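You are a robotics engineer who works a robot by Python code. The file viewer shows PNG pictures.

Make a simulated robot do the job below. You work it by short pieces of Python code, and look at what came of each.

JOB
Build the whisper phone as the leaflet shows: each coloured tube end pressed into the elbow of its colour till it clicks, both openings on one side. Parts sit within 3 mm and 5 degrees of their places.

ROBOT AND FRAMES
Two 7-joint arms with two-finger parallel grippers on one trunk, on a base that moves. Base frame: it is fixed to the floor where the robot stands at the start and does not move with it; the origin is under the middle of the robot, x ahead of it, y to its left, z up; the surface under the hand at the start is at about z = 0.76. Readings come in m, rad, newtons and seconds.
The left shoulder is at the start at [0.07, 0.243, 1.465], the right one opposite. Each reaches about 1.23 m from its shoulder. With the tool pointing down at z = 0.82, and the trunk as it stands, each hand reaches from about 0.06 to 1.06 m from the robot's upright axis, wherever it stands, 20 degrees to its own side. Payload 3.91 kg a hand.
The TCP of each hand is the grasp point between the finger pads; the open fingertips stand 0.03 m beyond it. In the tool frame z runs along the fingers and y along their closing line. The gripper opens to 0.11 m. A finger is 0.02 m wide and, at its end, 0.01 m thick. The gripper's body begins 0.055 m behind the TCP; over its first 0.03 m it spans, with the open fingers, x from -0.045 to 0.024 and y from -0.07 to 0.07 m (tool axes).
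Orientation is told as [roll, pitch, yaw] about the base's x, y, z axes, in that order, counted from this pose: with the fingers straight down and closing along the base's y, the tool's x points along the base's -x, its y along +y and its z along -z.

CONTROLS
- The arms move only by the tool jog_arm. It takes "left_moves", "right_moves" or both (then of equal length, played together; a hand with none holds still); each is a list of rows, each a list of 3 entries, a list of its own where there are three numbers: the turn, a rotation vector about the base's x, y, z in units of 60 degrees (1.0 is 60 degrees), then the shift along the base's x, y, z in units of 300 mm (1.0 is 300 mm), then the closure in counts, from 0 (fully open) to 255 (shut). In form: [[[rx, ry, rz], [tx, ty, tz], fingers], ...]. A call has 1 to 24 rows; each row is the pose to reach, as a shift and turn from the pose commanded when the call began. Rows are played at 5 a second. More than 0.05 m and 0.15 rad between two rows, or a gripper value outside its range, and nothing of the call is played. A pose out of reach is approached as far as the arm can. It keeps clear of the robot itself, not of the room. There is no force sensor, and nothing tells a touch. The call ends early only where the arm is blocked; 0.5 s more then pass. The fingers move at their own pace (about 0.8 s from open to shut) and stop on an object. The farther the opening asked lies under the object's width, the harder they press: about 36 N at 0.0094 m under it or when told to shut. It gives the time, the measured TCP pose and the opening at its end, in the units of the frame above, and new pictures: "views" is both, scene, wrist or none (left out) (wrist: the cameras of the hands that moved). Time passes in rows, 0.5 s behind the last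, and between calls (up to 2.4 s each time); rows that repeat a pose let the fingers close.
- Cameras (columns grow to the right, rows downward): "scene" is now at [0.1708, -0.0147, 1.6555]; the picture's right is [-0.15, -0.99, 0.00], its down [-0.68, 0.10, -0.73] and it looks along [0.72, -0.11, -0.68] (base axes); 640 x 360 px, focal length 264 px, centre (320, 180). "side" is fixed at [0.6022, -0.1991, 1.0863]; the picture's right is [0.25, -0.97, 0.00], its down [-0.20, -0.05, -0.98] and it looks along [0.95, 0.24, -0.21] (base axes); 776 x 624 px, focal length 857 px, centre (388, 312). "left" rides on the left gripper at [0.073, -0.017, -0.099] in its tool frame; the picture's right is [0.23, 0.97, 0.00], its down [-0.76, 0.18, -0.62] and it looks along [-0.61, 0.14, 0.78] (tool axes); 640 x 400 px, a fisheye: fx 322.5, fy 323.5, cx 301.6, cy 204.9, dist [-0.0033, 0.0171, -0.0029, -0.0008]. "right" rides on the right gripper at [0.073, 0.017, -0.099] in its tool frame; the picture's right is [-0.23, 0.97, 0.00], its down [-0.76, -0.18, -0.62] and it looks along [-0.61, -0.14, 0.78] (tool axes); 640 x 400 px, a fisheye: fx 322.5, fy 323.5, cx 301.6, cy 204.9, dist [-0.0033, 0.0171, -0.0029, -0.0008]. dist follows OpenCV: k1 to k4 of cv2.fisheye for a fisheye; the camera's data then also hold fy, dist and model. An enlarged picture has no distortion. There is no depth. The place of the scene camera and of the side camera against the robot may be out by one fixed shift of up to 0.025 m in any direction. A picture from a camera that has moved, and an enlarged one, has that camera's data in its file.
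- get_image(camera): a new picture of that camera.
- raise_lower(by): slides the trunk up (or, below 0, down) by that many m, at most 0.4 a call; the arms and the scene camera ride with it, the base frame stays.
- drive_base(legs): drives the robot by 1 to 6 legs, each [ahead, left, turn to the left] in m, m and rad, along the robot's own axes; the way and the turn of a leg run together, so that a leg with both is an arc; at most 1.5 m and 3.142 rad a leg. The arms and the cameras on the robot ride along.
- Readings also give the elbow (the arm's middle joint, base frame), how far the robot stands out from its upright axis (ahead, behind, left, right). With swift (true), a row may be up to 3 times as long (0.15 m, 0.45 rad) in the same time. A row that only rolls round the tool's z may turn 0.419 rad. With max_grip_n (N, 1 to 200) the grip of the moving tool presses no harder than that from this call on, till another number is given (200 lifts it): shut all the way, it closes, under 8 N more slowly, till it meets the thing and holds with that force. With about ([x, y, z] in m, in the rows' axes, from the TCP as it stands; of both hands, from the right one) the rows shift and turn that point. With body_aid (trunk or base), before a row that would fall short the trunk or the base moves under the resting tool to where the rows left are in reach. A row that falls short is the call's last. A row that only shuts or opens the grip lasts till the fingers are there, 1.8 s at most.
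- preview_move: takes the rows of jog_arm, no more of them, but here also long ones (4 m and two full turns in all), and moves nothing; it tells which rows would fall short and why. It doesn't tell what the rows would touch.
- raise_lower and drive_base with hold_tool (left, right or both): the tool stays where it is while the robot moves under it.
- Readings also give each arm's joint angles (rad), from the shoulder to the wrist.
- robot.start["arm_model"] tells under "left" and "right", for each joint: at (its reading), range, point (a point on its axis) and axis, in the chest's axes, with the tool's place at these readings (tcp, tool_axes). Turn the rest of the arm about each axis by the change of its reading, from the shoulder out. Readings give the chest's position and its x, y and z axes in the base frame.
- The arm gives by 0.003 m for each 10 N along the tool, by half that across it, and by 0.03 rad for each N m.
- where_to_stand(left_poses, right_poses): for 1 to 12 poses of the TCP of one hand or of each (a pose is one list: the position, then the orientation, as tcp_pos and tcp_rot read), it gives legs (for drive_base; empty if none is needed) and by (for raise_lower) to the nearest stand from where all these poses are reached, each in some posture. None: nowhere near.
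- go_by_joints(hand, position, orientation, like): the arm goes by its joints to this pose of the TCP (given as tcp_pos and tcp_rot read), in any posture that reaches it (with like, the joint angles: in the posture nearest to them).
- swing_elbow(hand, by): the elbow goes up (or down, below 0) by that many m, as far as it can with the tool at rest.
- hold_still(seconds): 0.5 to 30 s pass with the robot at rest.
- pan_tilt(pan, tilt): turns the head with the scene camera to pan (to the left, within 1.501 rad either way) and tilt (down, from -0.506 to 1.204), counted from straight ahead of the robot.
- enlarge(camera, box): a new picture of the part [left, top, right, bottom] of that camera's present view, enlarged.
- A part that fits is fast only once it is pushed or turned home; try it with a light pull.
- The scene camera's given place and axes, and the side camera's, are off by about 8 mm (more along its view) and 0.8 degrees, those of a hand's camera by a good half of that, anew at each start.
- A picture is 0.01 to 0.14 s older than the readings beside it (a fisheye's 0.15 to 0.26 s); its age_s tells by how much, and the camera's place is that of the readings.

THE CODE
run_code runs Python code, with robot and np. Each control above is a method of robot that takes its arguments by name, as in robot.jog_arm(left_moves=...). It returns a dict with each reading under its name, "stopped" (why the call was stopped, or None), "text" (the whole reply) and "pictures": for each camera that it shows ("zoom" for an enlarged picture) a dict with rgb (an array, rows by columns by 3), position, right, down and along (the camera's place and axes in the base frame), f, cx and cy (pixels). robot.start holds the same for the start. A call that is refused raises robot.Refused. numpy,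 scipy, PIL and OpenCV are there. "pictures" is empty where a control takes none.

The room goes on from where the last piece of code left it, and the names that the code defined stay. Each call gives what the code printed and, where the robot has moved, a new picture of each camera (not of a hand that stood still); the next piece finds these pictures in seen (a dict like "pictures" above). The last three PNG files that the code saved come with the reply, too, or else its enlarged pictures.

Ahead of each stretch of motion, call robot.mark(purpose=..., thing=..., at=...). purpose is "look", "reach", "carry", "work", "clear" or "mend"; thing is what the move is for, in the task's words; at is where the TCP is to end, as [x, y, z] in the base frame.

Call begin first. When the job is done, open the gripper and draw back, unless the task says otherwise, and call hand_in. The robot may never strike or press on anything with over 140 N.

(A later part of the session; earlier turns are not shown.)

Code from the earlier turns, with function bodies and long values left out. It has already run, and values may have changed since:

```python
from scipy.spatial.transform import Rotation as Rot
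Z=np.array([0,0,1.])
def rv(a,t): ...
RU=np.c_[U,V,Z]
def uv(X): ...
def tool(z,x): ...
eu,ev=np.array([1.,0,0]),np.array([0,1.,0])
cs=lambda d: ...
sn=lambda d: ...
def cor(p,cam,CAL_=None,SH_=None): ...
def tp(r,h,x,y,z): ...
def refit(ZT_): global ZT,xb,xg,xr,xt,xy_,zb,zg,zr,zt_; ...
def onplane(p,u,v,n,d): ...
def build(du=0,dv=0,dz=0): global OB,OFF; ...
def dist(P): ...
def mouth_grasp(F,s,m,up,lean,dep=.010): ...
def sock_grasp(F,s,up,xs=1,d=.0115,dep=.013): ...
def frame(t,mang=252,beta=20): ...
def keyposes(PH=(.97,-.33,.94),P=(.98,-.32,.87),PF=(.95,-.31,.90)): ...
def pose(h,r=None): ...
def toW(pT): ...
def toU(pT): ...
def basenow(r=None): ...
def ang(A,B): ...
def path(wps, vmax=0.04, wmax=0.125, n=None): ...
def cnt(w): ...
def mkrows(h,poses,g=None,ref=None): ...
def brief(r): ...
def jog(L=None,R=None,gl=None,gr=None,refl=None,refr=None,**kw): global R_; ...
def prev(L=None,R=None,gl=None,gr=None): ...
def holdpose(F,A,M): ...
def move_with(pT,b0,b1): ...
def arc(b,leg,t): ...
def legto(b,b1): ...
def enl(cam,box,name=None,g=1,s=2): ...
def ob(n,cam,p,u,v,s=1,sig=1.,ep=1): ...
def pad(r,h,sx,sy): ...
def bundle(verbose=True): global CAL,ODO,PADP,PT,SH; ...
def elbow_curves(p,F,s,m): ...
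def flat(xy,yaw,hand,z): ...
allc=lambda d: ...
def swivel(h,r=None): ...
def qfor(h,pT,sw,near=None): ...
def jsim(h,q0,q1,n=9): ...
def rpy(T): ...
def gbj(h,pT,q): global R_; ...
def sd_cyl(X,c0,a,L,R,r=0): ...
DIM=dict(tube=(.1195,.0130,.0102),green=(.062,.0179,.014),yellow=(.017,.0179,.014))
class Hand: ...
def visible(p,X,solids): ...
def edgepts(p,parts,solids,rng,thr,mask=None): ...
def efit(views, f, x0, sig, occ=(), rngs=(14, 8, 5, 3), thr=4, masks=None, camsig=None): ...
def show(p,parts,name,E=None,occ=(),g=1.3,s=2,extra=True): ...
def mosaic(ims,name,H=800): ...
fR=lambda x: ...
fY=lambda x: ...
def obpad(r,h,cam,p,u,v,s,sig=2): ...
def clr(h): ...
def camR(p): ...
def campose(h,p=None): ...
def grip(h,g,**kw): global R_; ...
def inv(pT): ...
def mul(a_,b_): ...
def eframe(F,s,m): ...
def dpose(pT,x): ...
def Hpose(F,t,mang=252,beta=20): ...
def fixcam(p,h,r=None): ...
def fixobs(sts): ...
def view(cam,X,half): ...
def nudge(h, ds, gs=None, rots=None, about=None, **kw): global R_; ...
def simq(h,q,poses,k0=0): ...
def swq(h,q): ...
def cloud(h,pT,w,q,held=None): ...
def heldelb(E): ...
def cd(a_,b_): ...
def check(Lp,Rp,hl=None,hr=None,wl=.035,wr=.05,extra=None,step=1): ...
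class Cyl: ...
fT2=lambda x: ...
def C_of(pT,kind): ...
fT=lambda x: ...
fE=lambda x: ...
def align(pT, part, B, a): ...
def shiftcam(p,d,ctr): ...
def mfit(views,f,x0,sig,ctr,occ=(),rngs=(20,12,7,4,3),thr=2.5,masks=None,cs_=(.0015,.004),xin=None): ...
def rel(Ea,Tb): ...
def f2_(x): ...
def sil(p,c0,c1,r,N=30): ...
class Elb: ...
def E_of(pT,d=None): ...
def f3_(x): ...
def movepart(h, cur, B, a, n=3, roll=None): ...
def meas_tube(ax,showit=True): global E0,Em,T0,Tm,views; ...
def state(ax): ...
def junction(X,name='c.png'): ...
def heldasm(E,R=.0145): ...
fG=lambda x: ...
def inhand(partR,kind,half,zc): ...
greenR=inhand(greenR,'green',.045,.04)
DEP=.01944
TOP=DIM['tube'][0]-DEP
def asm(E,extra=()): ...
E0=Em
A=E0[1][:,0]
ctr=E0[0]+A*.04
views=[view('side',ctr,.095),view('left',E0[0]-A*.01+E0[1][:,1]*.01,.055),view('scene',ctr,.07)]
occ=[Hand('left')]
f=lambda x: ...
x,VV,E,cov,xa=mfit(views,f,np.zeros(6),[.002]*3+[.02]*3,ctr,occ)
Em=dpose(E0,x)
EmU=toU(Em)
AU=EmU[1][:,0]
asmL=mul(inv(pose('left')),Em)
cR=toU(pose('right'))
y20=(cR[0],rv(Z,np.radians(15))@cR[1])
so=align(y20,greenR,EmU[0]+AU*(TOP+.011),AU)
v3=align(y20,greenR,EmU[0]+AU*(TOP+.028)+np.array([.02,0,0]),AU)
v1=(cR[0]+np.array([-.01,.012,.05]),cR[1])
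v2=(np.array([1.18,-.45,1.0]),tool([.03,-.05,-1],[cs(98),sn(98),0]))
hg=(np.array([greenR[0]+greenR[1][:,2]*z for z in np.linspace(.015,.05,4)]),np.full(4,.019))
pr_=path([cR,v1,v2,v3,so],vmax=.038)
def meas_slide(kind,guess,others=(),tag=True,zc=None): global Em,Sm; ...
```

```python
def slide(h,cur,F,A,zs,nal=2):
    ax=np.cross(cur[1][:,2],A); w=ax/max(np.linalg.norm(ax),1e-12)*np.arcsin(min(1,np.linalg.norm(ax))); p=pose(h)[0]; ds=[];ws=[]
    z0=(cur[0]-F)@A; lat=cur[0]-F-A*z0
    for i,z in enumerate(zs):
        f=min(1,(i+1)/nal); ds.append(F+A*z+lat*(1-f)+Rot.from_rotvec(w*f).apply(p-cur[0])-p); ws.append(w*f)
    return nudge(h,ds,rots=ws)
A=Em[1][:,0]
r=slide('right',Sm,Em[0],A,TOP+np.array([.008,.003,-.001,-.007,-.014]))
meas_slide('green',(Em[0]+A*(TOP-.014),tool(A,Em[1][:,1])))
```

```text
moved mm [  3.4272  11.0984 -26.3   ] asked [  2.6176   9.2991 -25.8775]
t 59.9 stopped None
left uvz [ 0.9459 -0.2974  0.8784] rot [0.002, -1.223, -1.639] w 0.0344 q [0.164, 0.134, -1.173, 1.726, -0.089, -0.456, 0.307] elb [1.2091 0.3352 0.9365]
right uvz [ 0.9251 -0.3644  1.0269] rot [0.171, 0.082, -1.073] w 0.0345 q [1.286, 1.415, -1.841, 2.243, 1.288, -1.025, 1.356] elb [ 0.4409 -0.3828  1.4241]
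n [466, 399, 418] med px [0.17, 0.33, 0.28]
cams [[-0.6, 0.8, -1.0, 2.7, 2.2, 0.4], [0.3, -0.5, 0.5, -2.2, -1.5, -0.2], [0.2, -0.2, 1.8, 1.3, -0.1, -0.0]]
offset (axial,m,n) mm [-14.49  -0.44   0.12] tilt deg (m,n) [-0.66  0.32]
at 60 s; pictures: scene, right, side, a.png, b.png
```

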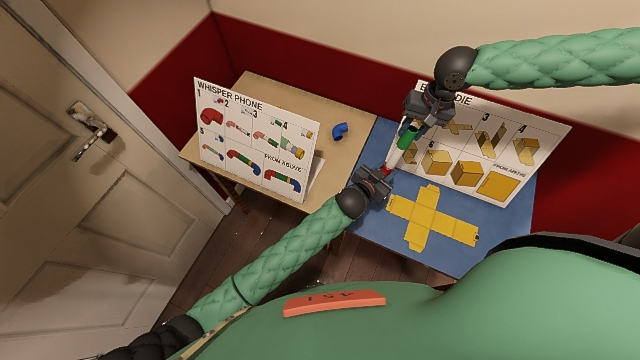

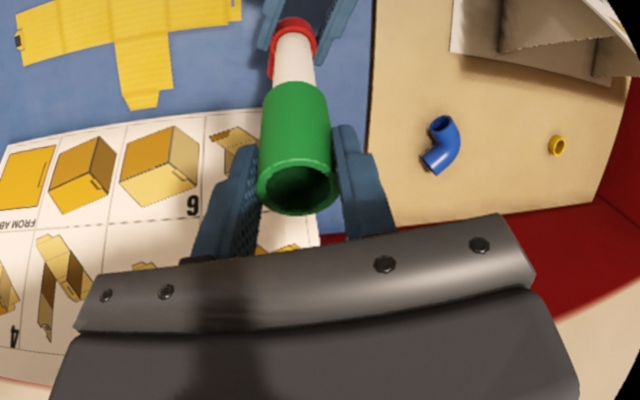

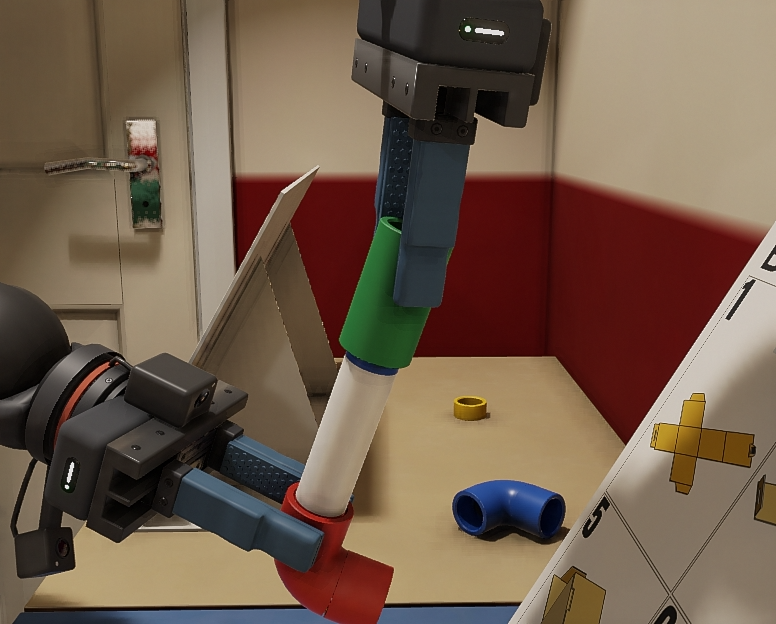

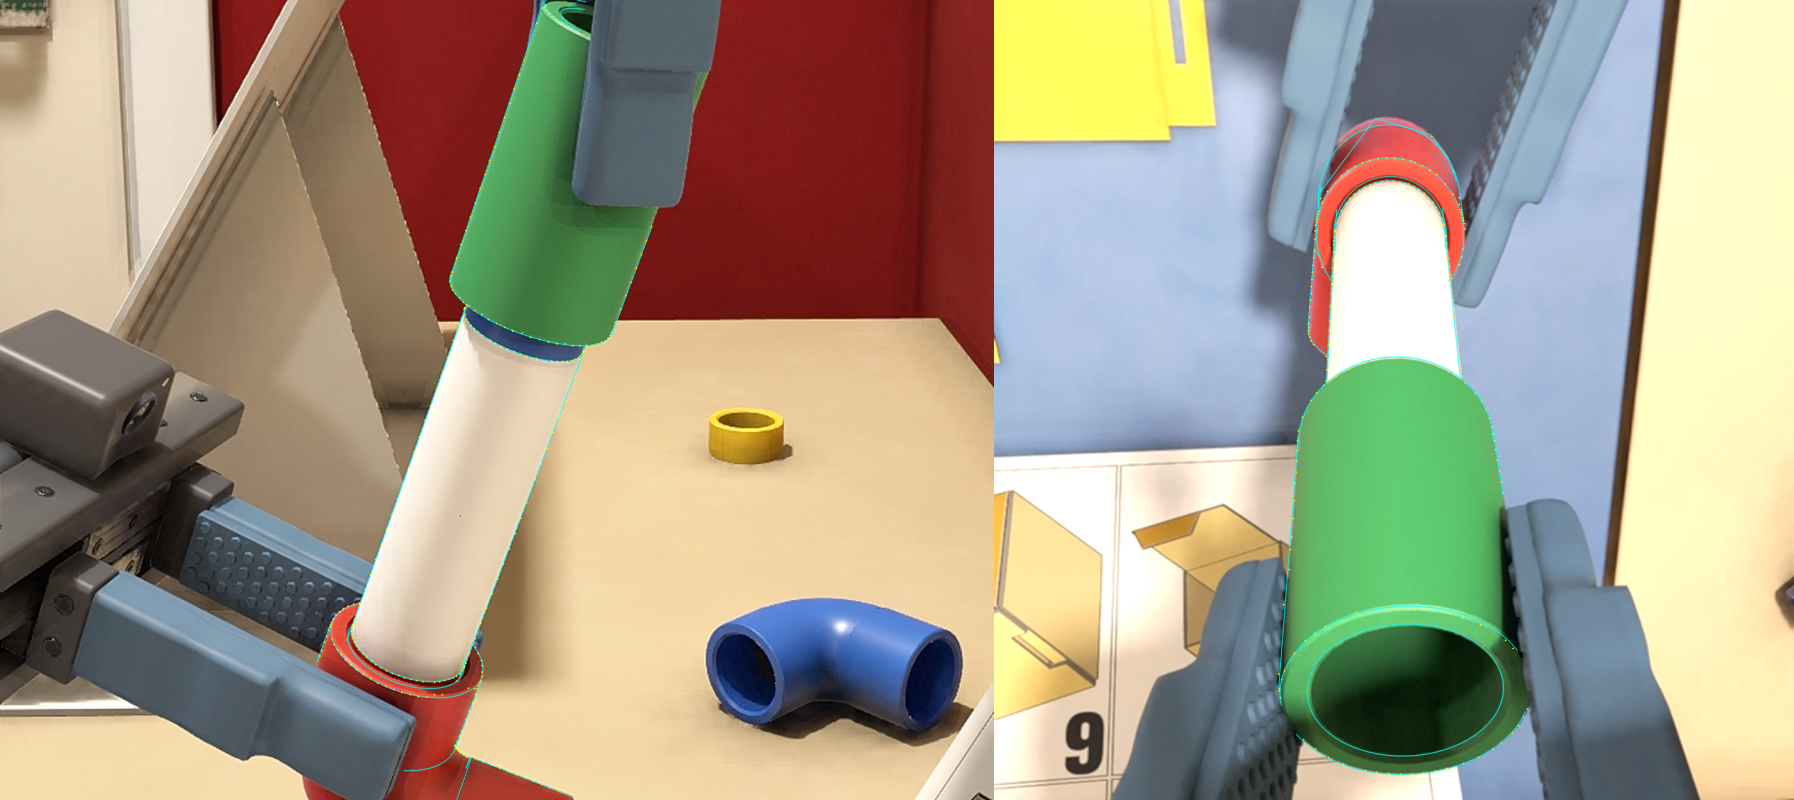

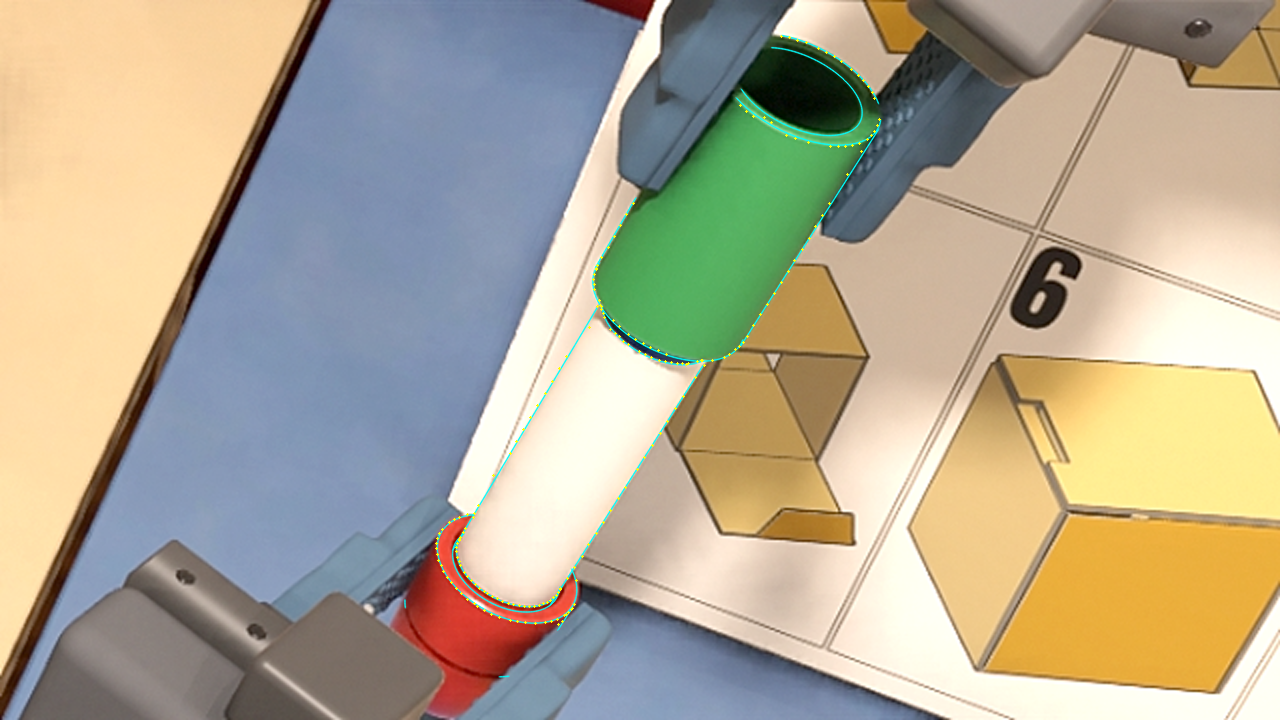

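```python
A=Em[1][:,0]
r=slide('right',Sm,Em[0],A,[.078,.065,.051,.037,.024,.013,.005,.0005])
meas_slide('green',(Em[0]+A*.0005,tool(A,Em[1][:,1])),zc=.05); print('sleeve above rim mm',(Sm[0]-Em[0])@Em[1][:,0]*1000)
```

```text
moved mm [  6.4318  27.0487 -80.4   ] asked [  8.287   27.5161 -81.0996]
t 61.7 stopped None
left uvz [ 0.9468 -0.2978  0.8789] rot [0.0, -1.222, -1.639] w 0.0344 q [0.164, 0.134, -1.173, 1.728, -0.087, -0.457, 0.307] elb [1.2148 0.3336 0.9338]
right uvz [ 0.9315 -0.3373  0.9465] rot [0.184, 0.092, -1.074] w 0.0345 q [1.206, 1.323, -1.93, 2.185, 1.159, -0.892, 1.447] elb [ 0.4729 -0.4005  1.3952]
n [297, 261, 224] med px [0.42, 0.21, 0.54]
cams [[-1.3, 0.2, -1.2, 0.6, -3.1, -0.6], [1.7, 0.6, -0.6, -1.0, 1.1, -0.5], [0.3, -0.5, 1.0, 0.8, 1.2, 0.3]]
offset (axial,m,n) mm [-100.54   -0.64   -0.15] tilt deg (m,n) [ 0.68 -0.37]
sleeve above rim mm 0.5219851996713767
at 62 s; pictures: scene, right, side, a.png, b.png
```

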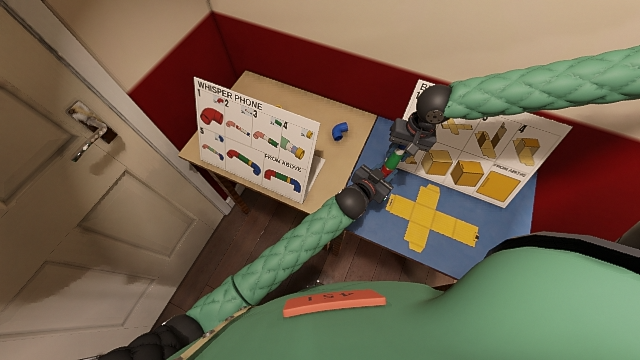

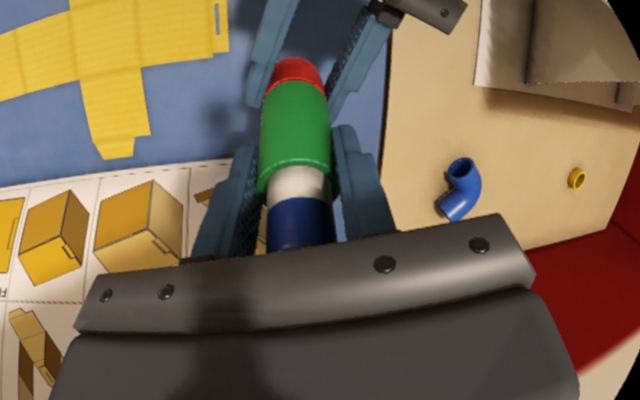

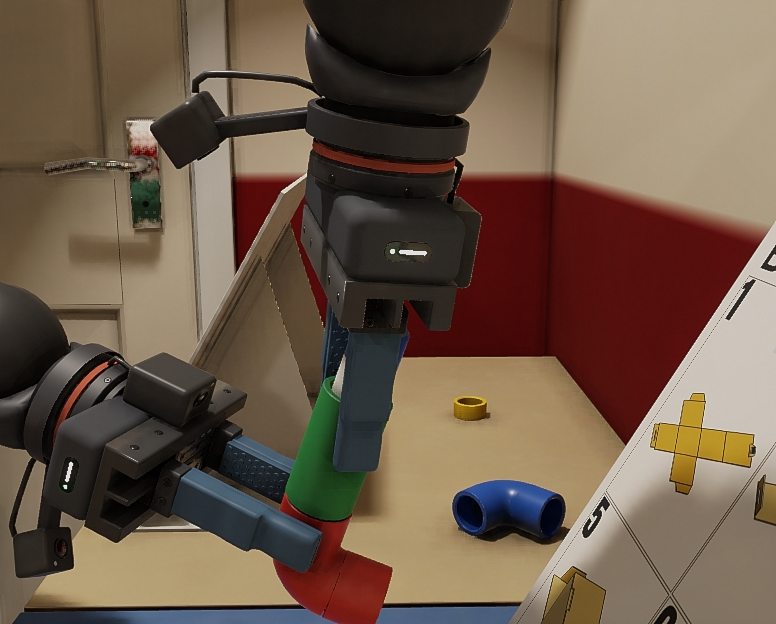

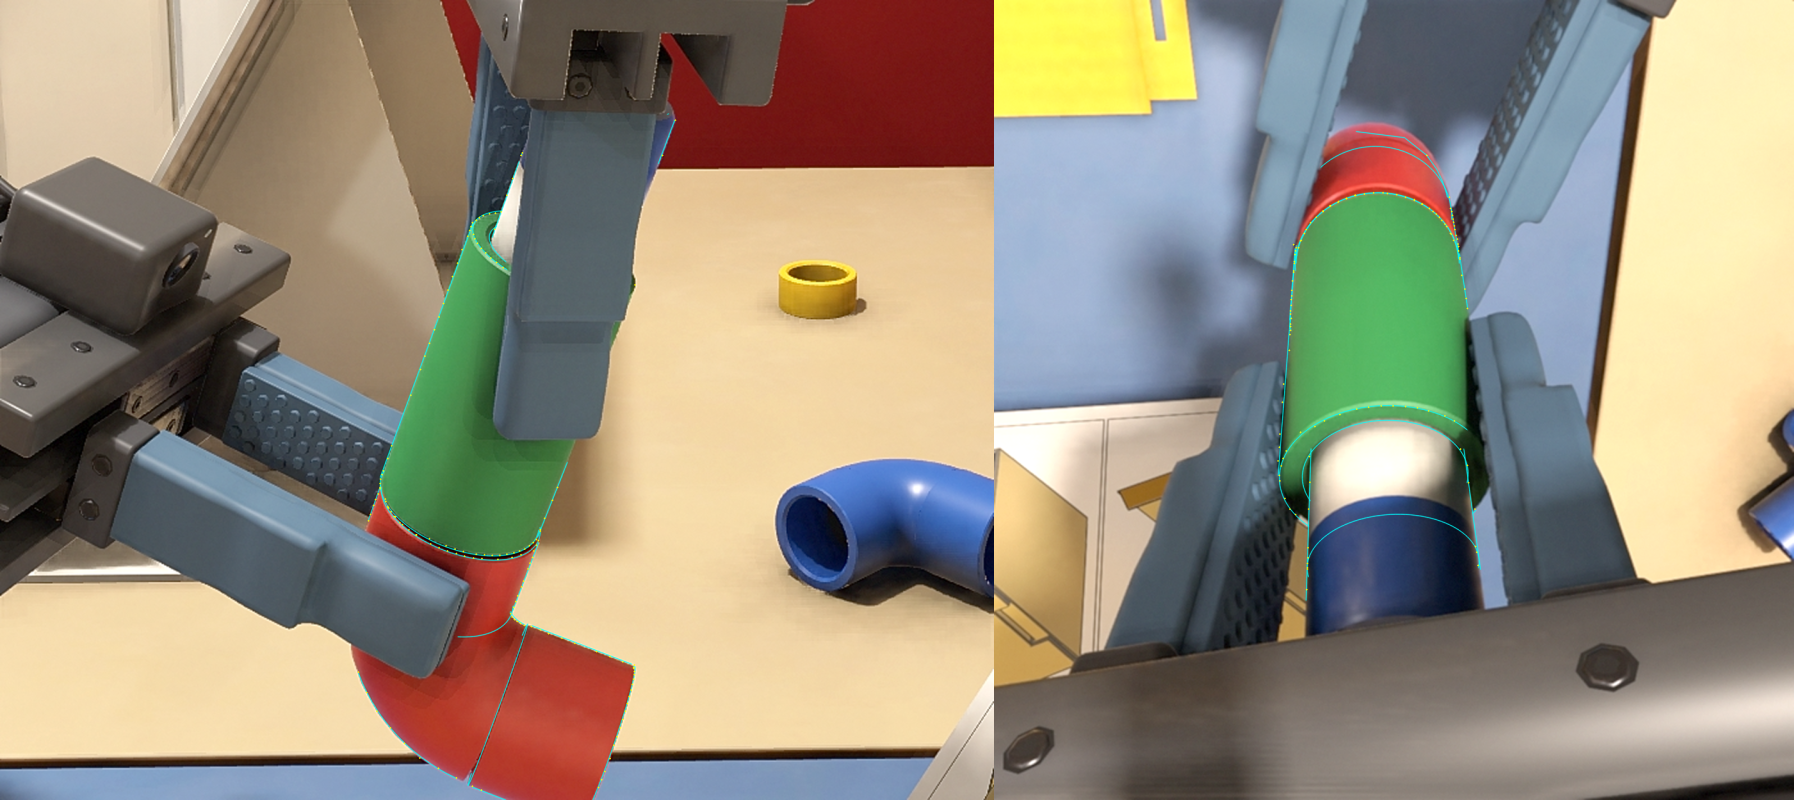

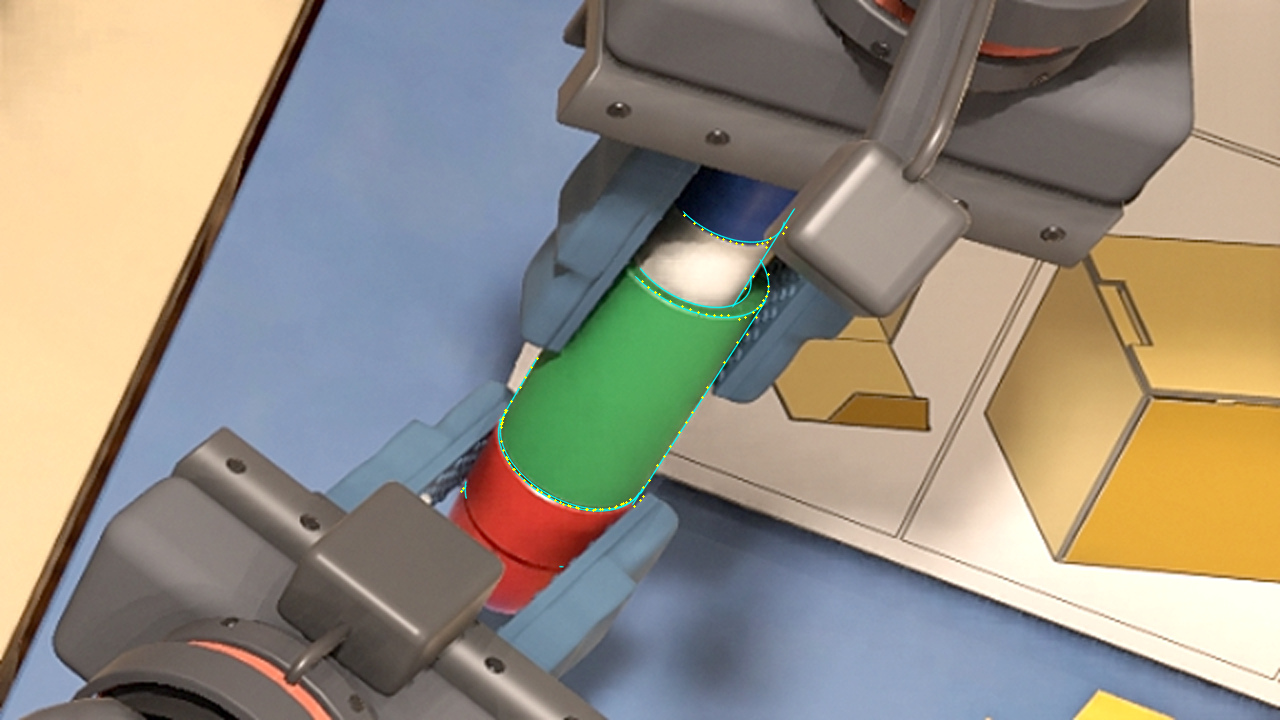

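```python
yB=np.array([1.4305,-.4455,.7597]); zy_=-Z*cs(8)-ev*sn(8); Gy=(yB+Z*.0105-zy_*(.03-.006),tool(zy_,ev)); preY=(Gy[0]+Z*.04,Gy[1]); print(Gy[0])
cR=toU(pose('right')); o1=(cR[0]+AU*.088,cR[1]); m1=(np.array([1.12,-.415,1.0]),tool([.02,0,-1],[cs(98),sn(98),0])); m2=(np.array([1.32,-.44,.90]),Gy[1])
pr_=[cR]+path([cR,o1,m1,m2,preY],vmax=.04); print(len(pr_))
check(None,pr_,hl=heldasm(asmL),wr=.054,step=1); check(None,[Gy],wr=.05)
```

```text
[ 1.4305 -0.4422  0.794 ]
19
0 [ 0.947 -0.298  0.879] [ 0.932 -0.337  0.946] LR 6 Lroom 54 Rroom 108 sw 18 109 mg 0.52 0.35 q6L -0.46 
1 [ 0.947 -0.298  0.879] [ 0.928 -0.342  0.965] LR 5 Lroom 54 Rroom 113 sw 18 109 mg 0.52 0.33 q6L -0.46 
2 [ 0.947 -0.298  0.879] [ 0.924 -0.353  1.002] LR 7 Lroom 54 Rroom 121 sw 18 107 mg 0.52 0.30 q6L -0.46 
3 [ 0.947 -0.298  0.879] [ 0.928 -0.373  1.028] LR 28 Lroom 54 Rroom 117 sw 18 105 mg 0.52 0.31 q6L -0.46 
4 [ 0.947 -0.298  0.879] [ 0.964 -0.387  1.024] LR 26 Lroom 54 Rroom 106 sw 18 104 mg 0.52 0.36 q6L -0.46 
5 [ 0.947 -0.298  0.879] [ 1.002 -0.395  1.019] LR 44 Lroom 54 Rroom 91 sw 18 103 mg 0.52 0.41 q6L -0.46 
6 [ 0.947 -0.298  0.879] [ 1.04  -0.402  1.014] LR 73 Lroom 54 Rroom 74 sw 18 102 mg 0.52 0.46 q6L -0.46 
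7 [ 0.947 -0.298  0.879] [ 1.078 -0.408  1.008] LR 107 Lroom 54 Rroom 61 sw 18 101 mg 0.52 0.52 q6L -0.46 
8 [ 0.947 -0.298  0.879] [ 1.116 -0.414  1.001] LR 143 Lroom 54 Rroom 51 sw 18 101 mg 0.52 0.58 q6L -0.46 
9 [ 0.947 -0.298  0.879] [ 1.153 -0.421  0.99 ] LR 171 Lroom 54 Rroom 46 sw 18 100 mg 0.52 0.64 q6L -0.46 
10 [ 0.947 -0.298  0.879] [ 1.189 -0.426  0.975] LR 192 Lroom 54 Rroom 45 sw 18 100 mg 0.52 0.72 q6L -0.46 
11 [ 0.947 -0.298  0.879] [ 1.223 -0.431  0.956] LR 209 Lroom 54 Rroom 47 sw 18 100 mg 0.52 0.73 q6L -0.46 
12 [ 0.947 -0.298  0.879] [ 1.257 -0.435  0.937] LR 220 Lroom 54 Rroom 42 sw 18 100 mg 0.52 0.73 q6L -0.46 
13 [ 0.947 -0.298  0.879] [ 1.291 -0.438  0.917] LR 217 Lroom 54 Rroom 44 sw 18 99 mg 0.52 0.73 q6L -0.46 
14 [ 0.947 -0.298  0.879] [ 1.325 -0.44   0.897] LR 215 Lroom 54 Rroom 52 sw 18 99 mg 0.52 0.74 q6L -0.46 
15 [ 0.947 -0.298  0.879] [ 1.359 -0.441  0.878] LR 212 Lroom 54 Rroom 62 sw 18 98 mg 0.52 0.74 q6L -0.46 
16 [ 0.947 -0.298  0.879] [ 1.392 -0.442  0.858] LR 208 Lroom 54 Rroom 65 sw 18 98 mg 0.52 0.75 q6L -0.46 
17 [ 0.947 -0.298  0.879] [ 1.419 -0.442  0.841] LR 205 Lroom 54 Rroom 49 sw 18 97 mg 0.52 0.74 q6L -0.46 
18 [ 0.947 -0.298  0.879] [ 1.43  -0.442  0.834] LR 203 Lroom 54 Rroom 42 sw 18 97 mg 0.52 0.71 q6L -0.46 
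0 [ 0.947 -0.298  0.879] [ 1.43  -0.442  0.794] LR 206 Lroom 59 Rroom 4 sw 18 98 mg 0.52 0.67 q6L -0.46
at 62 s; pictures: none, as the robot has not moved
```

```python
o1=(cR[0]+AU*.10,cR[1]); m1=(np.array([1.12,-.42,1.005]),m1[1])
pr_=[cR]+path([cR,o1,m1,m2,preY],vmax=.04)
robot.mark(purpose="reach",thing="yellow ring",at=toW(Gy)[0].tolist())
r=jog(R=[toW(x) for x in pr_],gr=cnt(.056)); clr('right')
yW=RU@yB; vr=view('right',yW+Z*.012,.04); vs=view('side',yW+Z*.025,.06); occ=[Hand('left'),Hand('right')]
fY=lambda x:[Cyl(x[:3],Z,'yellow')]
x,VV,E,cov,xa=mfit([vr,vs],fY,yW,[.003,.003,.0005],yW,occ,rngs=(24,14,8,5,3),cs_=(.001,.002)); print(uv(x))
```

```text
right err mm [1.8231 0.5058 1.6336] deg [-0.08  0.11 -0.36]
t 66.4 stopped None
left uvz [ 0.9466 -0.2982  0.8788] rot [0.0, -1.221, -1.635] w 0.0344 q [0.159, 0.127, -1.173, 1.726, -0.098, -0.463, 0.305] elb [1.2104 0.3302 0.9334]
right uvz [ 1.4323 -0.4417  0.8356] rot [-0.002, -0.141, -1.329] w 0.0556 q [1.19, 0.314, -1.812, 1.107, 1.218, -1.108, 1.7] elb [ 0.984  -0.3913  1.2639]
right clear arm 0.072 hand 0.072 swivel 97 chest z 1.4664
n [154, 172] med px [0.41, 0.49]
cams [[-0.5, 0.7, -1.2, 0.6, 0.0, 0.0], [0.2, -0.6, 0.5, 0.4, 1.1, -0.0]]
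[ 1.4326 -0.4469  0.7599]
at 66 s; pictures: scene, right, side, 208_zoom.png, 210_zoom.png
```

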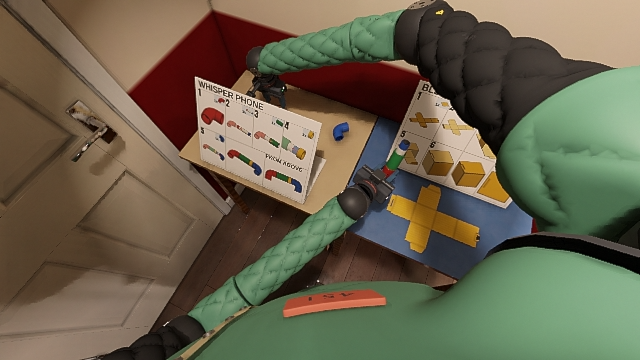

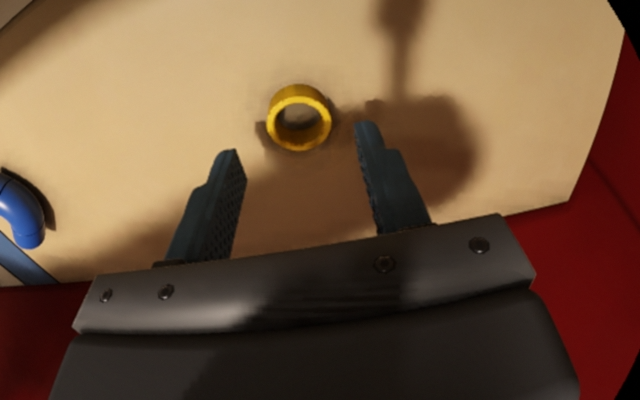

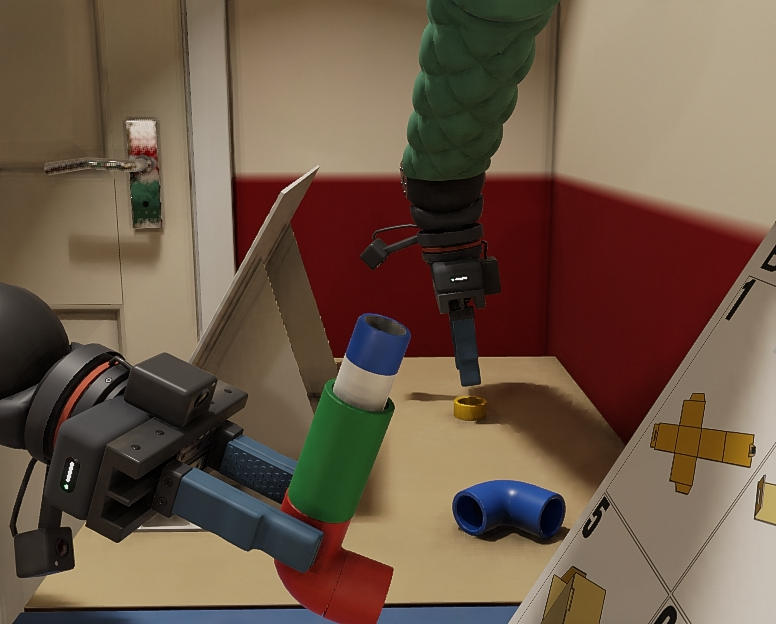

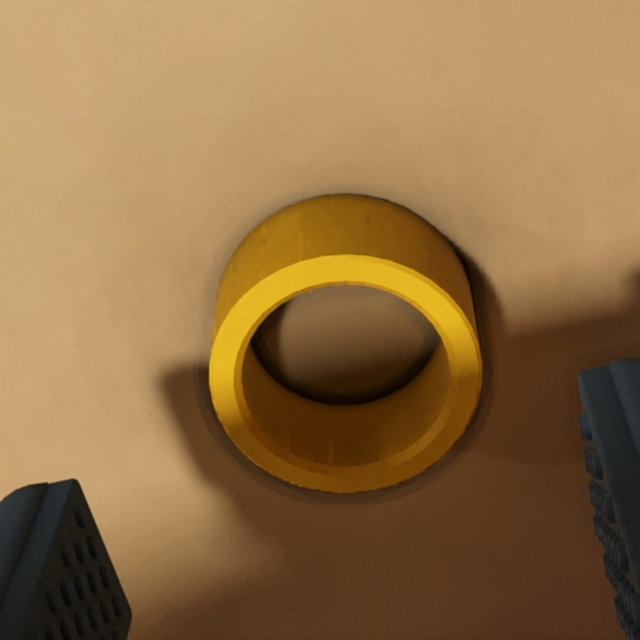

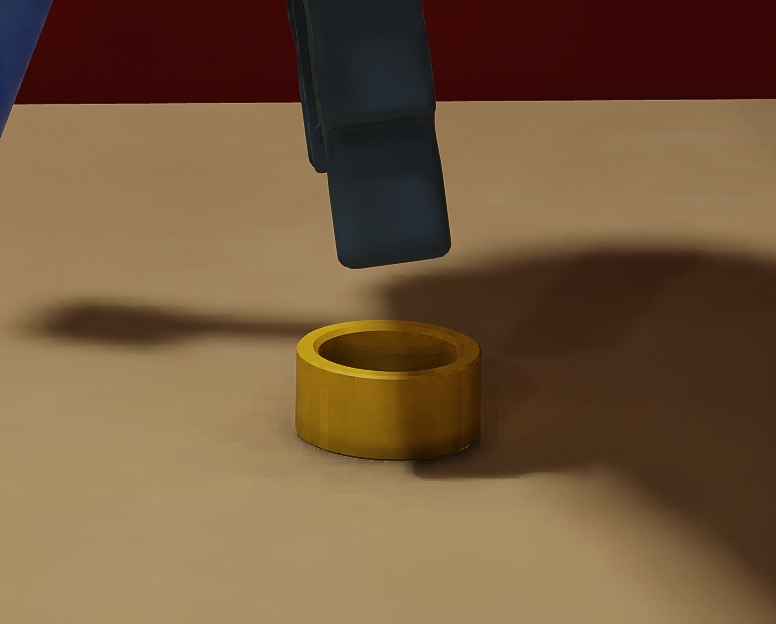

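```python
mosaic([show(VV[0],fY(x)+occ[1:],None,E[0]),show(VV[1],fY(x)+occ[1:],None,E[1])],'a.png',700); xYm=x.copy(); camY=xa[3:].reshape(-1,6)
```

```text
at 66 s; pictures: a.png
```

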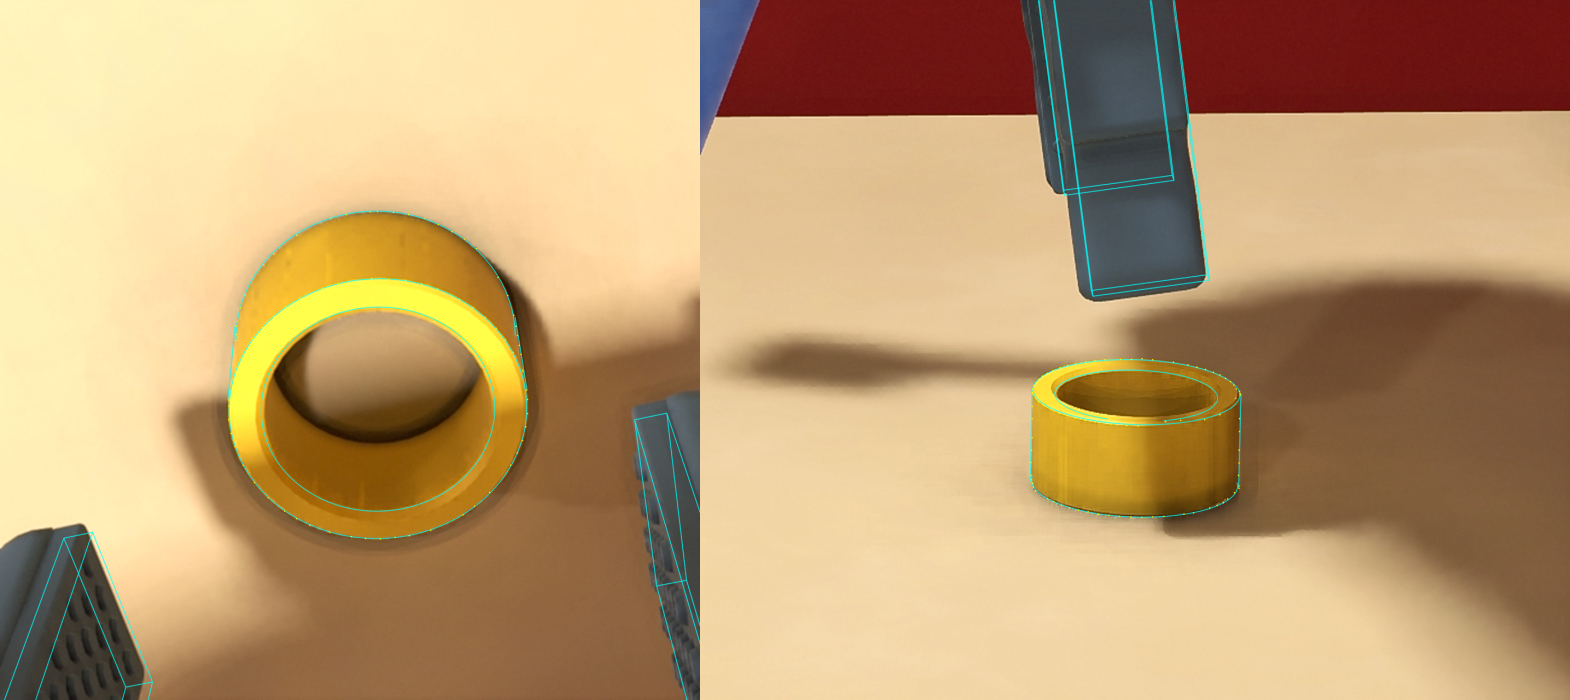

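```python
yB=uv(xYm-camY[0,:3]); Gy=(yB+Z*.0105-zy_*(.03-.006),tool(zy_,ev))
pp=path([pose('right'),toW(Gy)],vmax=.015)
r=jog(R=pp+[pp[-1]],gr=[cnt(.050)]*len(pp)+[255]); clr('right')
yelR=inhand(mul(inv(Gy),(yB,np.eye(3))),'yellow',.035,.01)
E0=mul(pose('left'),asmL); A=E0[1][:,0]; ctr=E0[0]+A*.04
views=[view('side',ctr,.095),view('left',E0[0]-A*.01+E0[1][:,1]*.01,.055),view('scene',ctr,.07)]; occ=[Hand('left')]
f=lambda x:asm(dpose(E0,x[:6]))+[C_of(dpose((dpose(E0,x[:6])[0],Rot.from_rotvec(x[3:6]).as_matrix()@tool(A,E0[1][:,1])),x[6:]),'green')]
x,VV,E,cov,xa=mfit(views,f,np.zeros(12),[.002]*3+[.02]*3+[.0007]*3+[.01]*3,ctr,occ); Em=dpose(E0,x[:6]); print(x, 'sleeve offset',Em[1].T@x[6:9]*1000)
mosaic([show(VV[i],f(x),None,E[i],occ) for i in(0,2)],'b.png',600)
```

```text
right err mm [-1.125   0.5071 -2.6053] deg [0.49 0.   0.23]
t 68.6 stopped None
left uvz [ 0.947  -0.2982  0.8788] rot [0.0, -1.221, -1.635] w 0.0344 q [0.161, 0.129, -1.173, 1.73, -0.096, -0.466, 0.305] elb [1.2092 0.3332 0.9342]
right uvz [ 1.4318 -0.4439  0.7927] rot [0.0, -0.131, -1.319] w 0.0345 q [1.147, 0.278, -1.815, 1.011, 1.227, -1.059, 1.644] elb [ 0.9952 -0.3768  1.24  ]
right clear arm 0.068 hand 0.065 swivel 97 chest z 1.4651
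fit [ 0.0001  0.0004  0.0014 -0.0075 -0.0047 -0.    ] n [134] med 0.2
[0.0015 0.     0.0344] [-0.1392  0.     -0.9903] -> [0.0016 0.0002 0.0329] [-0.1308 -0.0027 -0.9914]
n [504, 188, 390] med px [0.28, 0.32, 0.3]
cams [[-1.4, 0.2, -0.5, 0.1, 1.3, 0.3], [0.8, 0.1, -0.8, -0.6, -1.2, -0.4], [0.7, -0.5, 1.6, 0.6, -0.1, -0.1]]
[-0.0001  0.0003 -0.0006 -0.003   0.0002  0.0055  0.0002 -0.0005 -0.0001  0.0007  0.0009  0.0004] sleeve offset [0.0284 0.5108 0.0965]
at 69 s; pictures: scene, right, side, a.png, b.png
```

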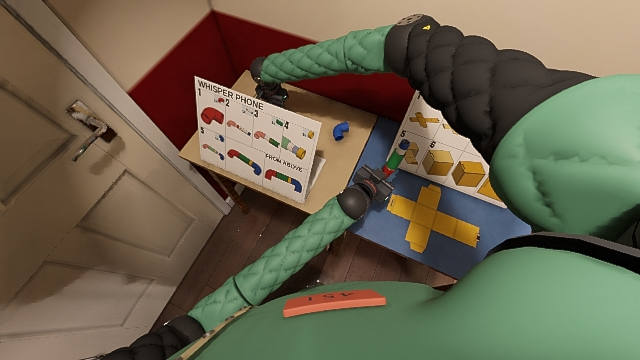

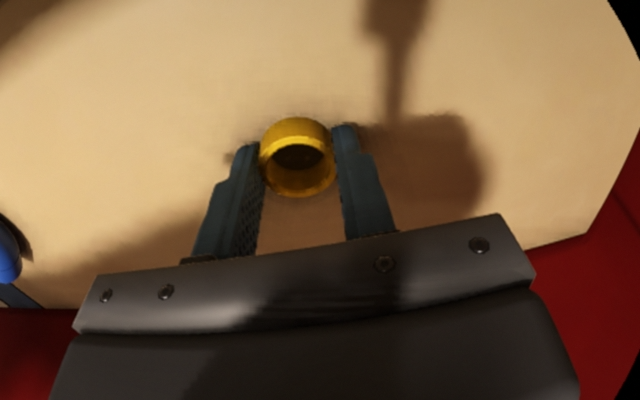

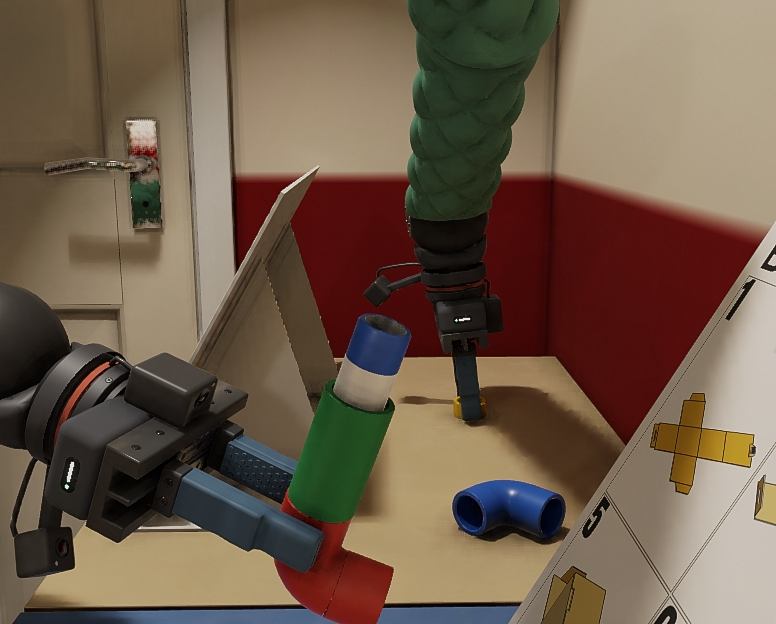

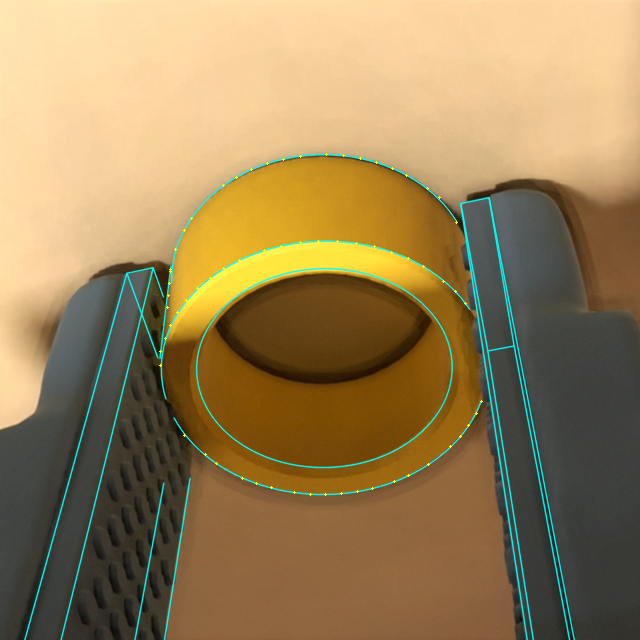

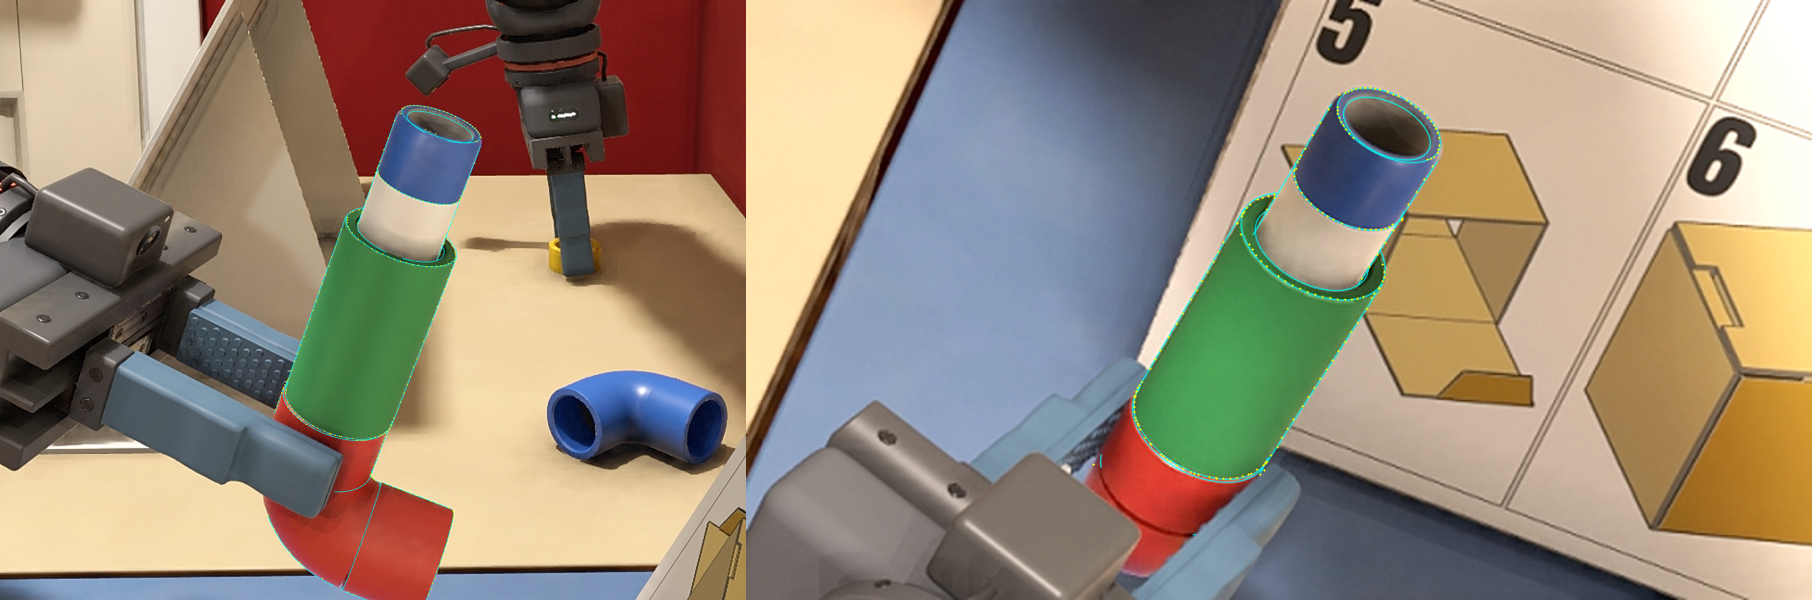

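```python
EmU=toU(Em); AU=EmU[1][:,0]; asmL=mul(inv(pose('left')),Em)
cR=toU(pose('right')); y20=(cR[0],rv(Z,np.radians(20))@cR[1])
so=align(y20,yelR,EmU[0]+AU*(TOP+.011),AU); v3=align(y20,yelR,EmU[0]+AU*(TOP+.028)+np.array([.02,0,0]),AU)
v1=(cR[0]+np.array([-.012,0,.05]),cR[1]); v2=(np.array([1.18,-.425,.965]),tool([.03,.0,-1],[cs(100),sn(100),0]))
pr_=path([cR,v1,v2,v3,so],vmax=.038); print(len(pr_))
hy=(np.array([yelR[0]+yelR[1][:,2]*.009]),np.array([.019]))
check(None,pr_,hl=heldasm(asmL),hr=hy,wr=.035,step=2)
robot.mark(purpose="carry",thing="yellow ring (onto the tube)",at=toW(align(y20,yelR,EmU[0]+AU*.063,AU))[0].tolist())
r=jog(R=[toW(x) for x in pr_]); clr('right')
```

```text
18
0 [ 0.947 -0.298  0.879] [ 1.429 -0.444  0.811] LR 192 Lroom 53 Rroom 8 sw 17 97 mg 0.52 0.69 q6L -0.46 
2 [ 0.947 -0.298  0.879] [ 1.395 -0.443  0.873] LR 218 Lroom 53 Rroom 66 sw 17 98 mg 0.52 0.76 q6L -0.46 
4 [ 0.947 -0.298  0.879] [ 1.332 -0.439  0.909] LR 225 Lroom 53 Rroom 48 sw 17 99 mg 0.52 0.75 q6L -0.46 
6 [ 0.947 -0.298  0.879] [ 1.265 -0.433  0.935] LR 222 Lroom 53 Rroom 44 sw 17 99 mg 0.52 0.74 q6L -0.46 
8 [ 0.947 -0.298  0.879] [ 1.196 -0.427  0.959] LR 193 Lroom 53 Rroom 47 sw 17 100 mg 0.52 0.74 q6L -0.46 
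10 [ 0.947 -0.298  0.879] [ 1.129 -0.417  0.985] LR 146 Lroom 53 Rroom 52 sw 17 101 mg 0.52 0.62 q6L -0.46 
12 [ 0.947 -0.298  0.879] [ 1.062 -0.402  1.011] LR 99 Lroom 53 Rroom 69 sw 17 101 mg 0.52 0.51 q6L -0.46 
14 [ 0.947 -0.298  0.879] [ 0.995 -0.385  1.031] LR 43 Lroom 53 Rroom 99 sw 17 102 mg 0.52 0.41 q6L -0.46 
16 [ 0.947 -0.298  0.879] [ 0.934 -0.367  1.03 ] LR 7 Lroom 53 Rroom 114 sw 17 104 mg 0.52 0.34 q6L -0.46 
17 [ 0.947 -0.298  0.879] [ 0.926 -0.365  1.021] LR -2 Lroom 53 Rroom 112 sw 17 105 mg 0.52 0.34 q6L -0.46 
right err mm [ 0.3391 -1.1941  0.0736] deg [-0.19 -0.13 -0.12]
t 72.8 stopped None
left uvz [ 0.9485 -0.2977  0.8779] rot [-0.002, -1.221, -1.635] w 0.0343 q [0.166, 0.134, -1.173, 1.731, -0.087, -0.463, 0.307] elb [1.2127 0.3319 0.9316]
right uvz [ 0.9262 -0.3661  1.021 ] rot [0.208, 0.148, -0.969] w 0.0345 q [1.29, 1.405, -1.845, 2.201, 1.414, -1.016, 1.178] elb [ 0.4439 -0.3835  1.4201]
right clear arm 0.135 hand 0.111 swivel 105 chest z 1.4639
at 73 s; pictures: scene, right, side
```

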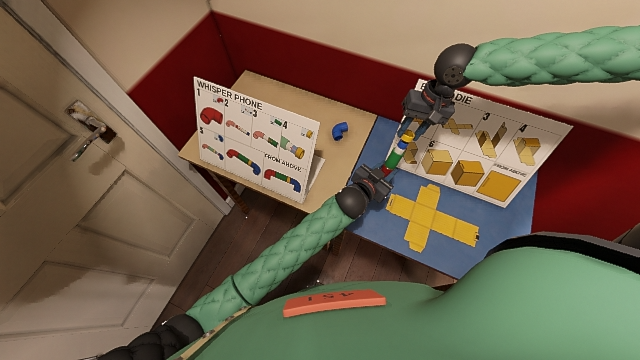

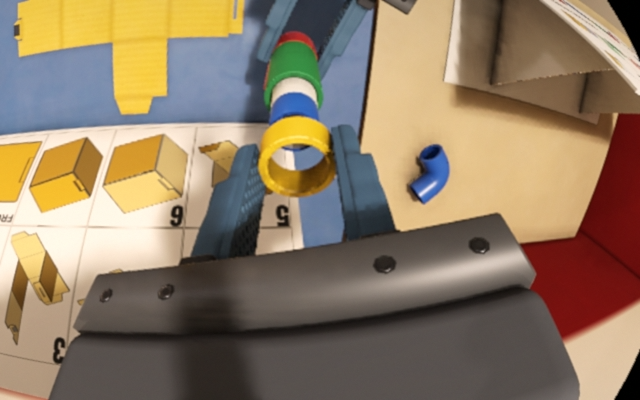

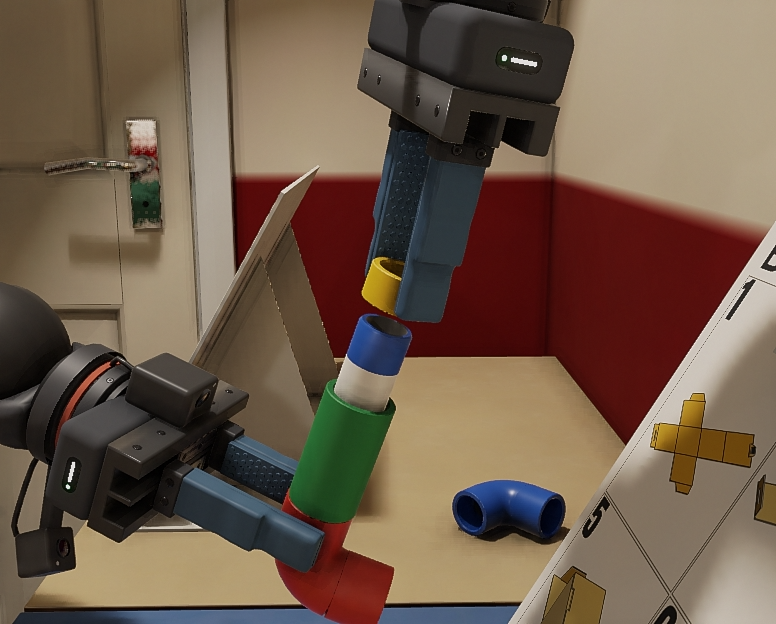

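```python
meas_slide('yellow',mul(pose('right'),yelR),others=[('green',0.)])
```

```text
n [445, 520, 485] med px [0.36, 0.32, 0.33]
cams [[-1.2, 0.7, -0.4, 0.6, 2.1, 0.7], [1.0, 0.4, -0.3, -1.1, -2.6, -1.3], [0.0, 0.0, 2.0, 2.0, 0.7, 0.1]]
offset (axial,m,n) mm [10.5   1.61  1.8 ] tilt deg (m,n) [-0.33 -0.47]
at 73 s; pictures: a.png, b.png
```

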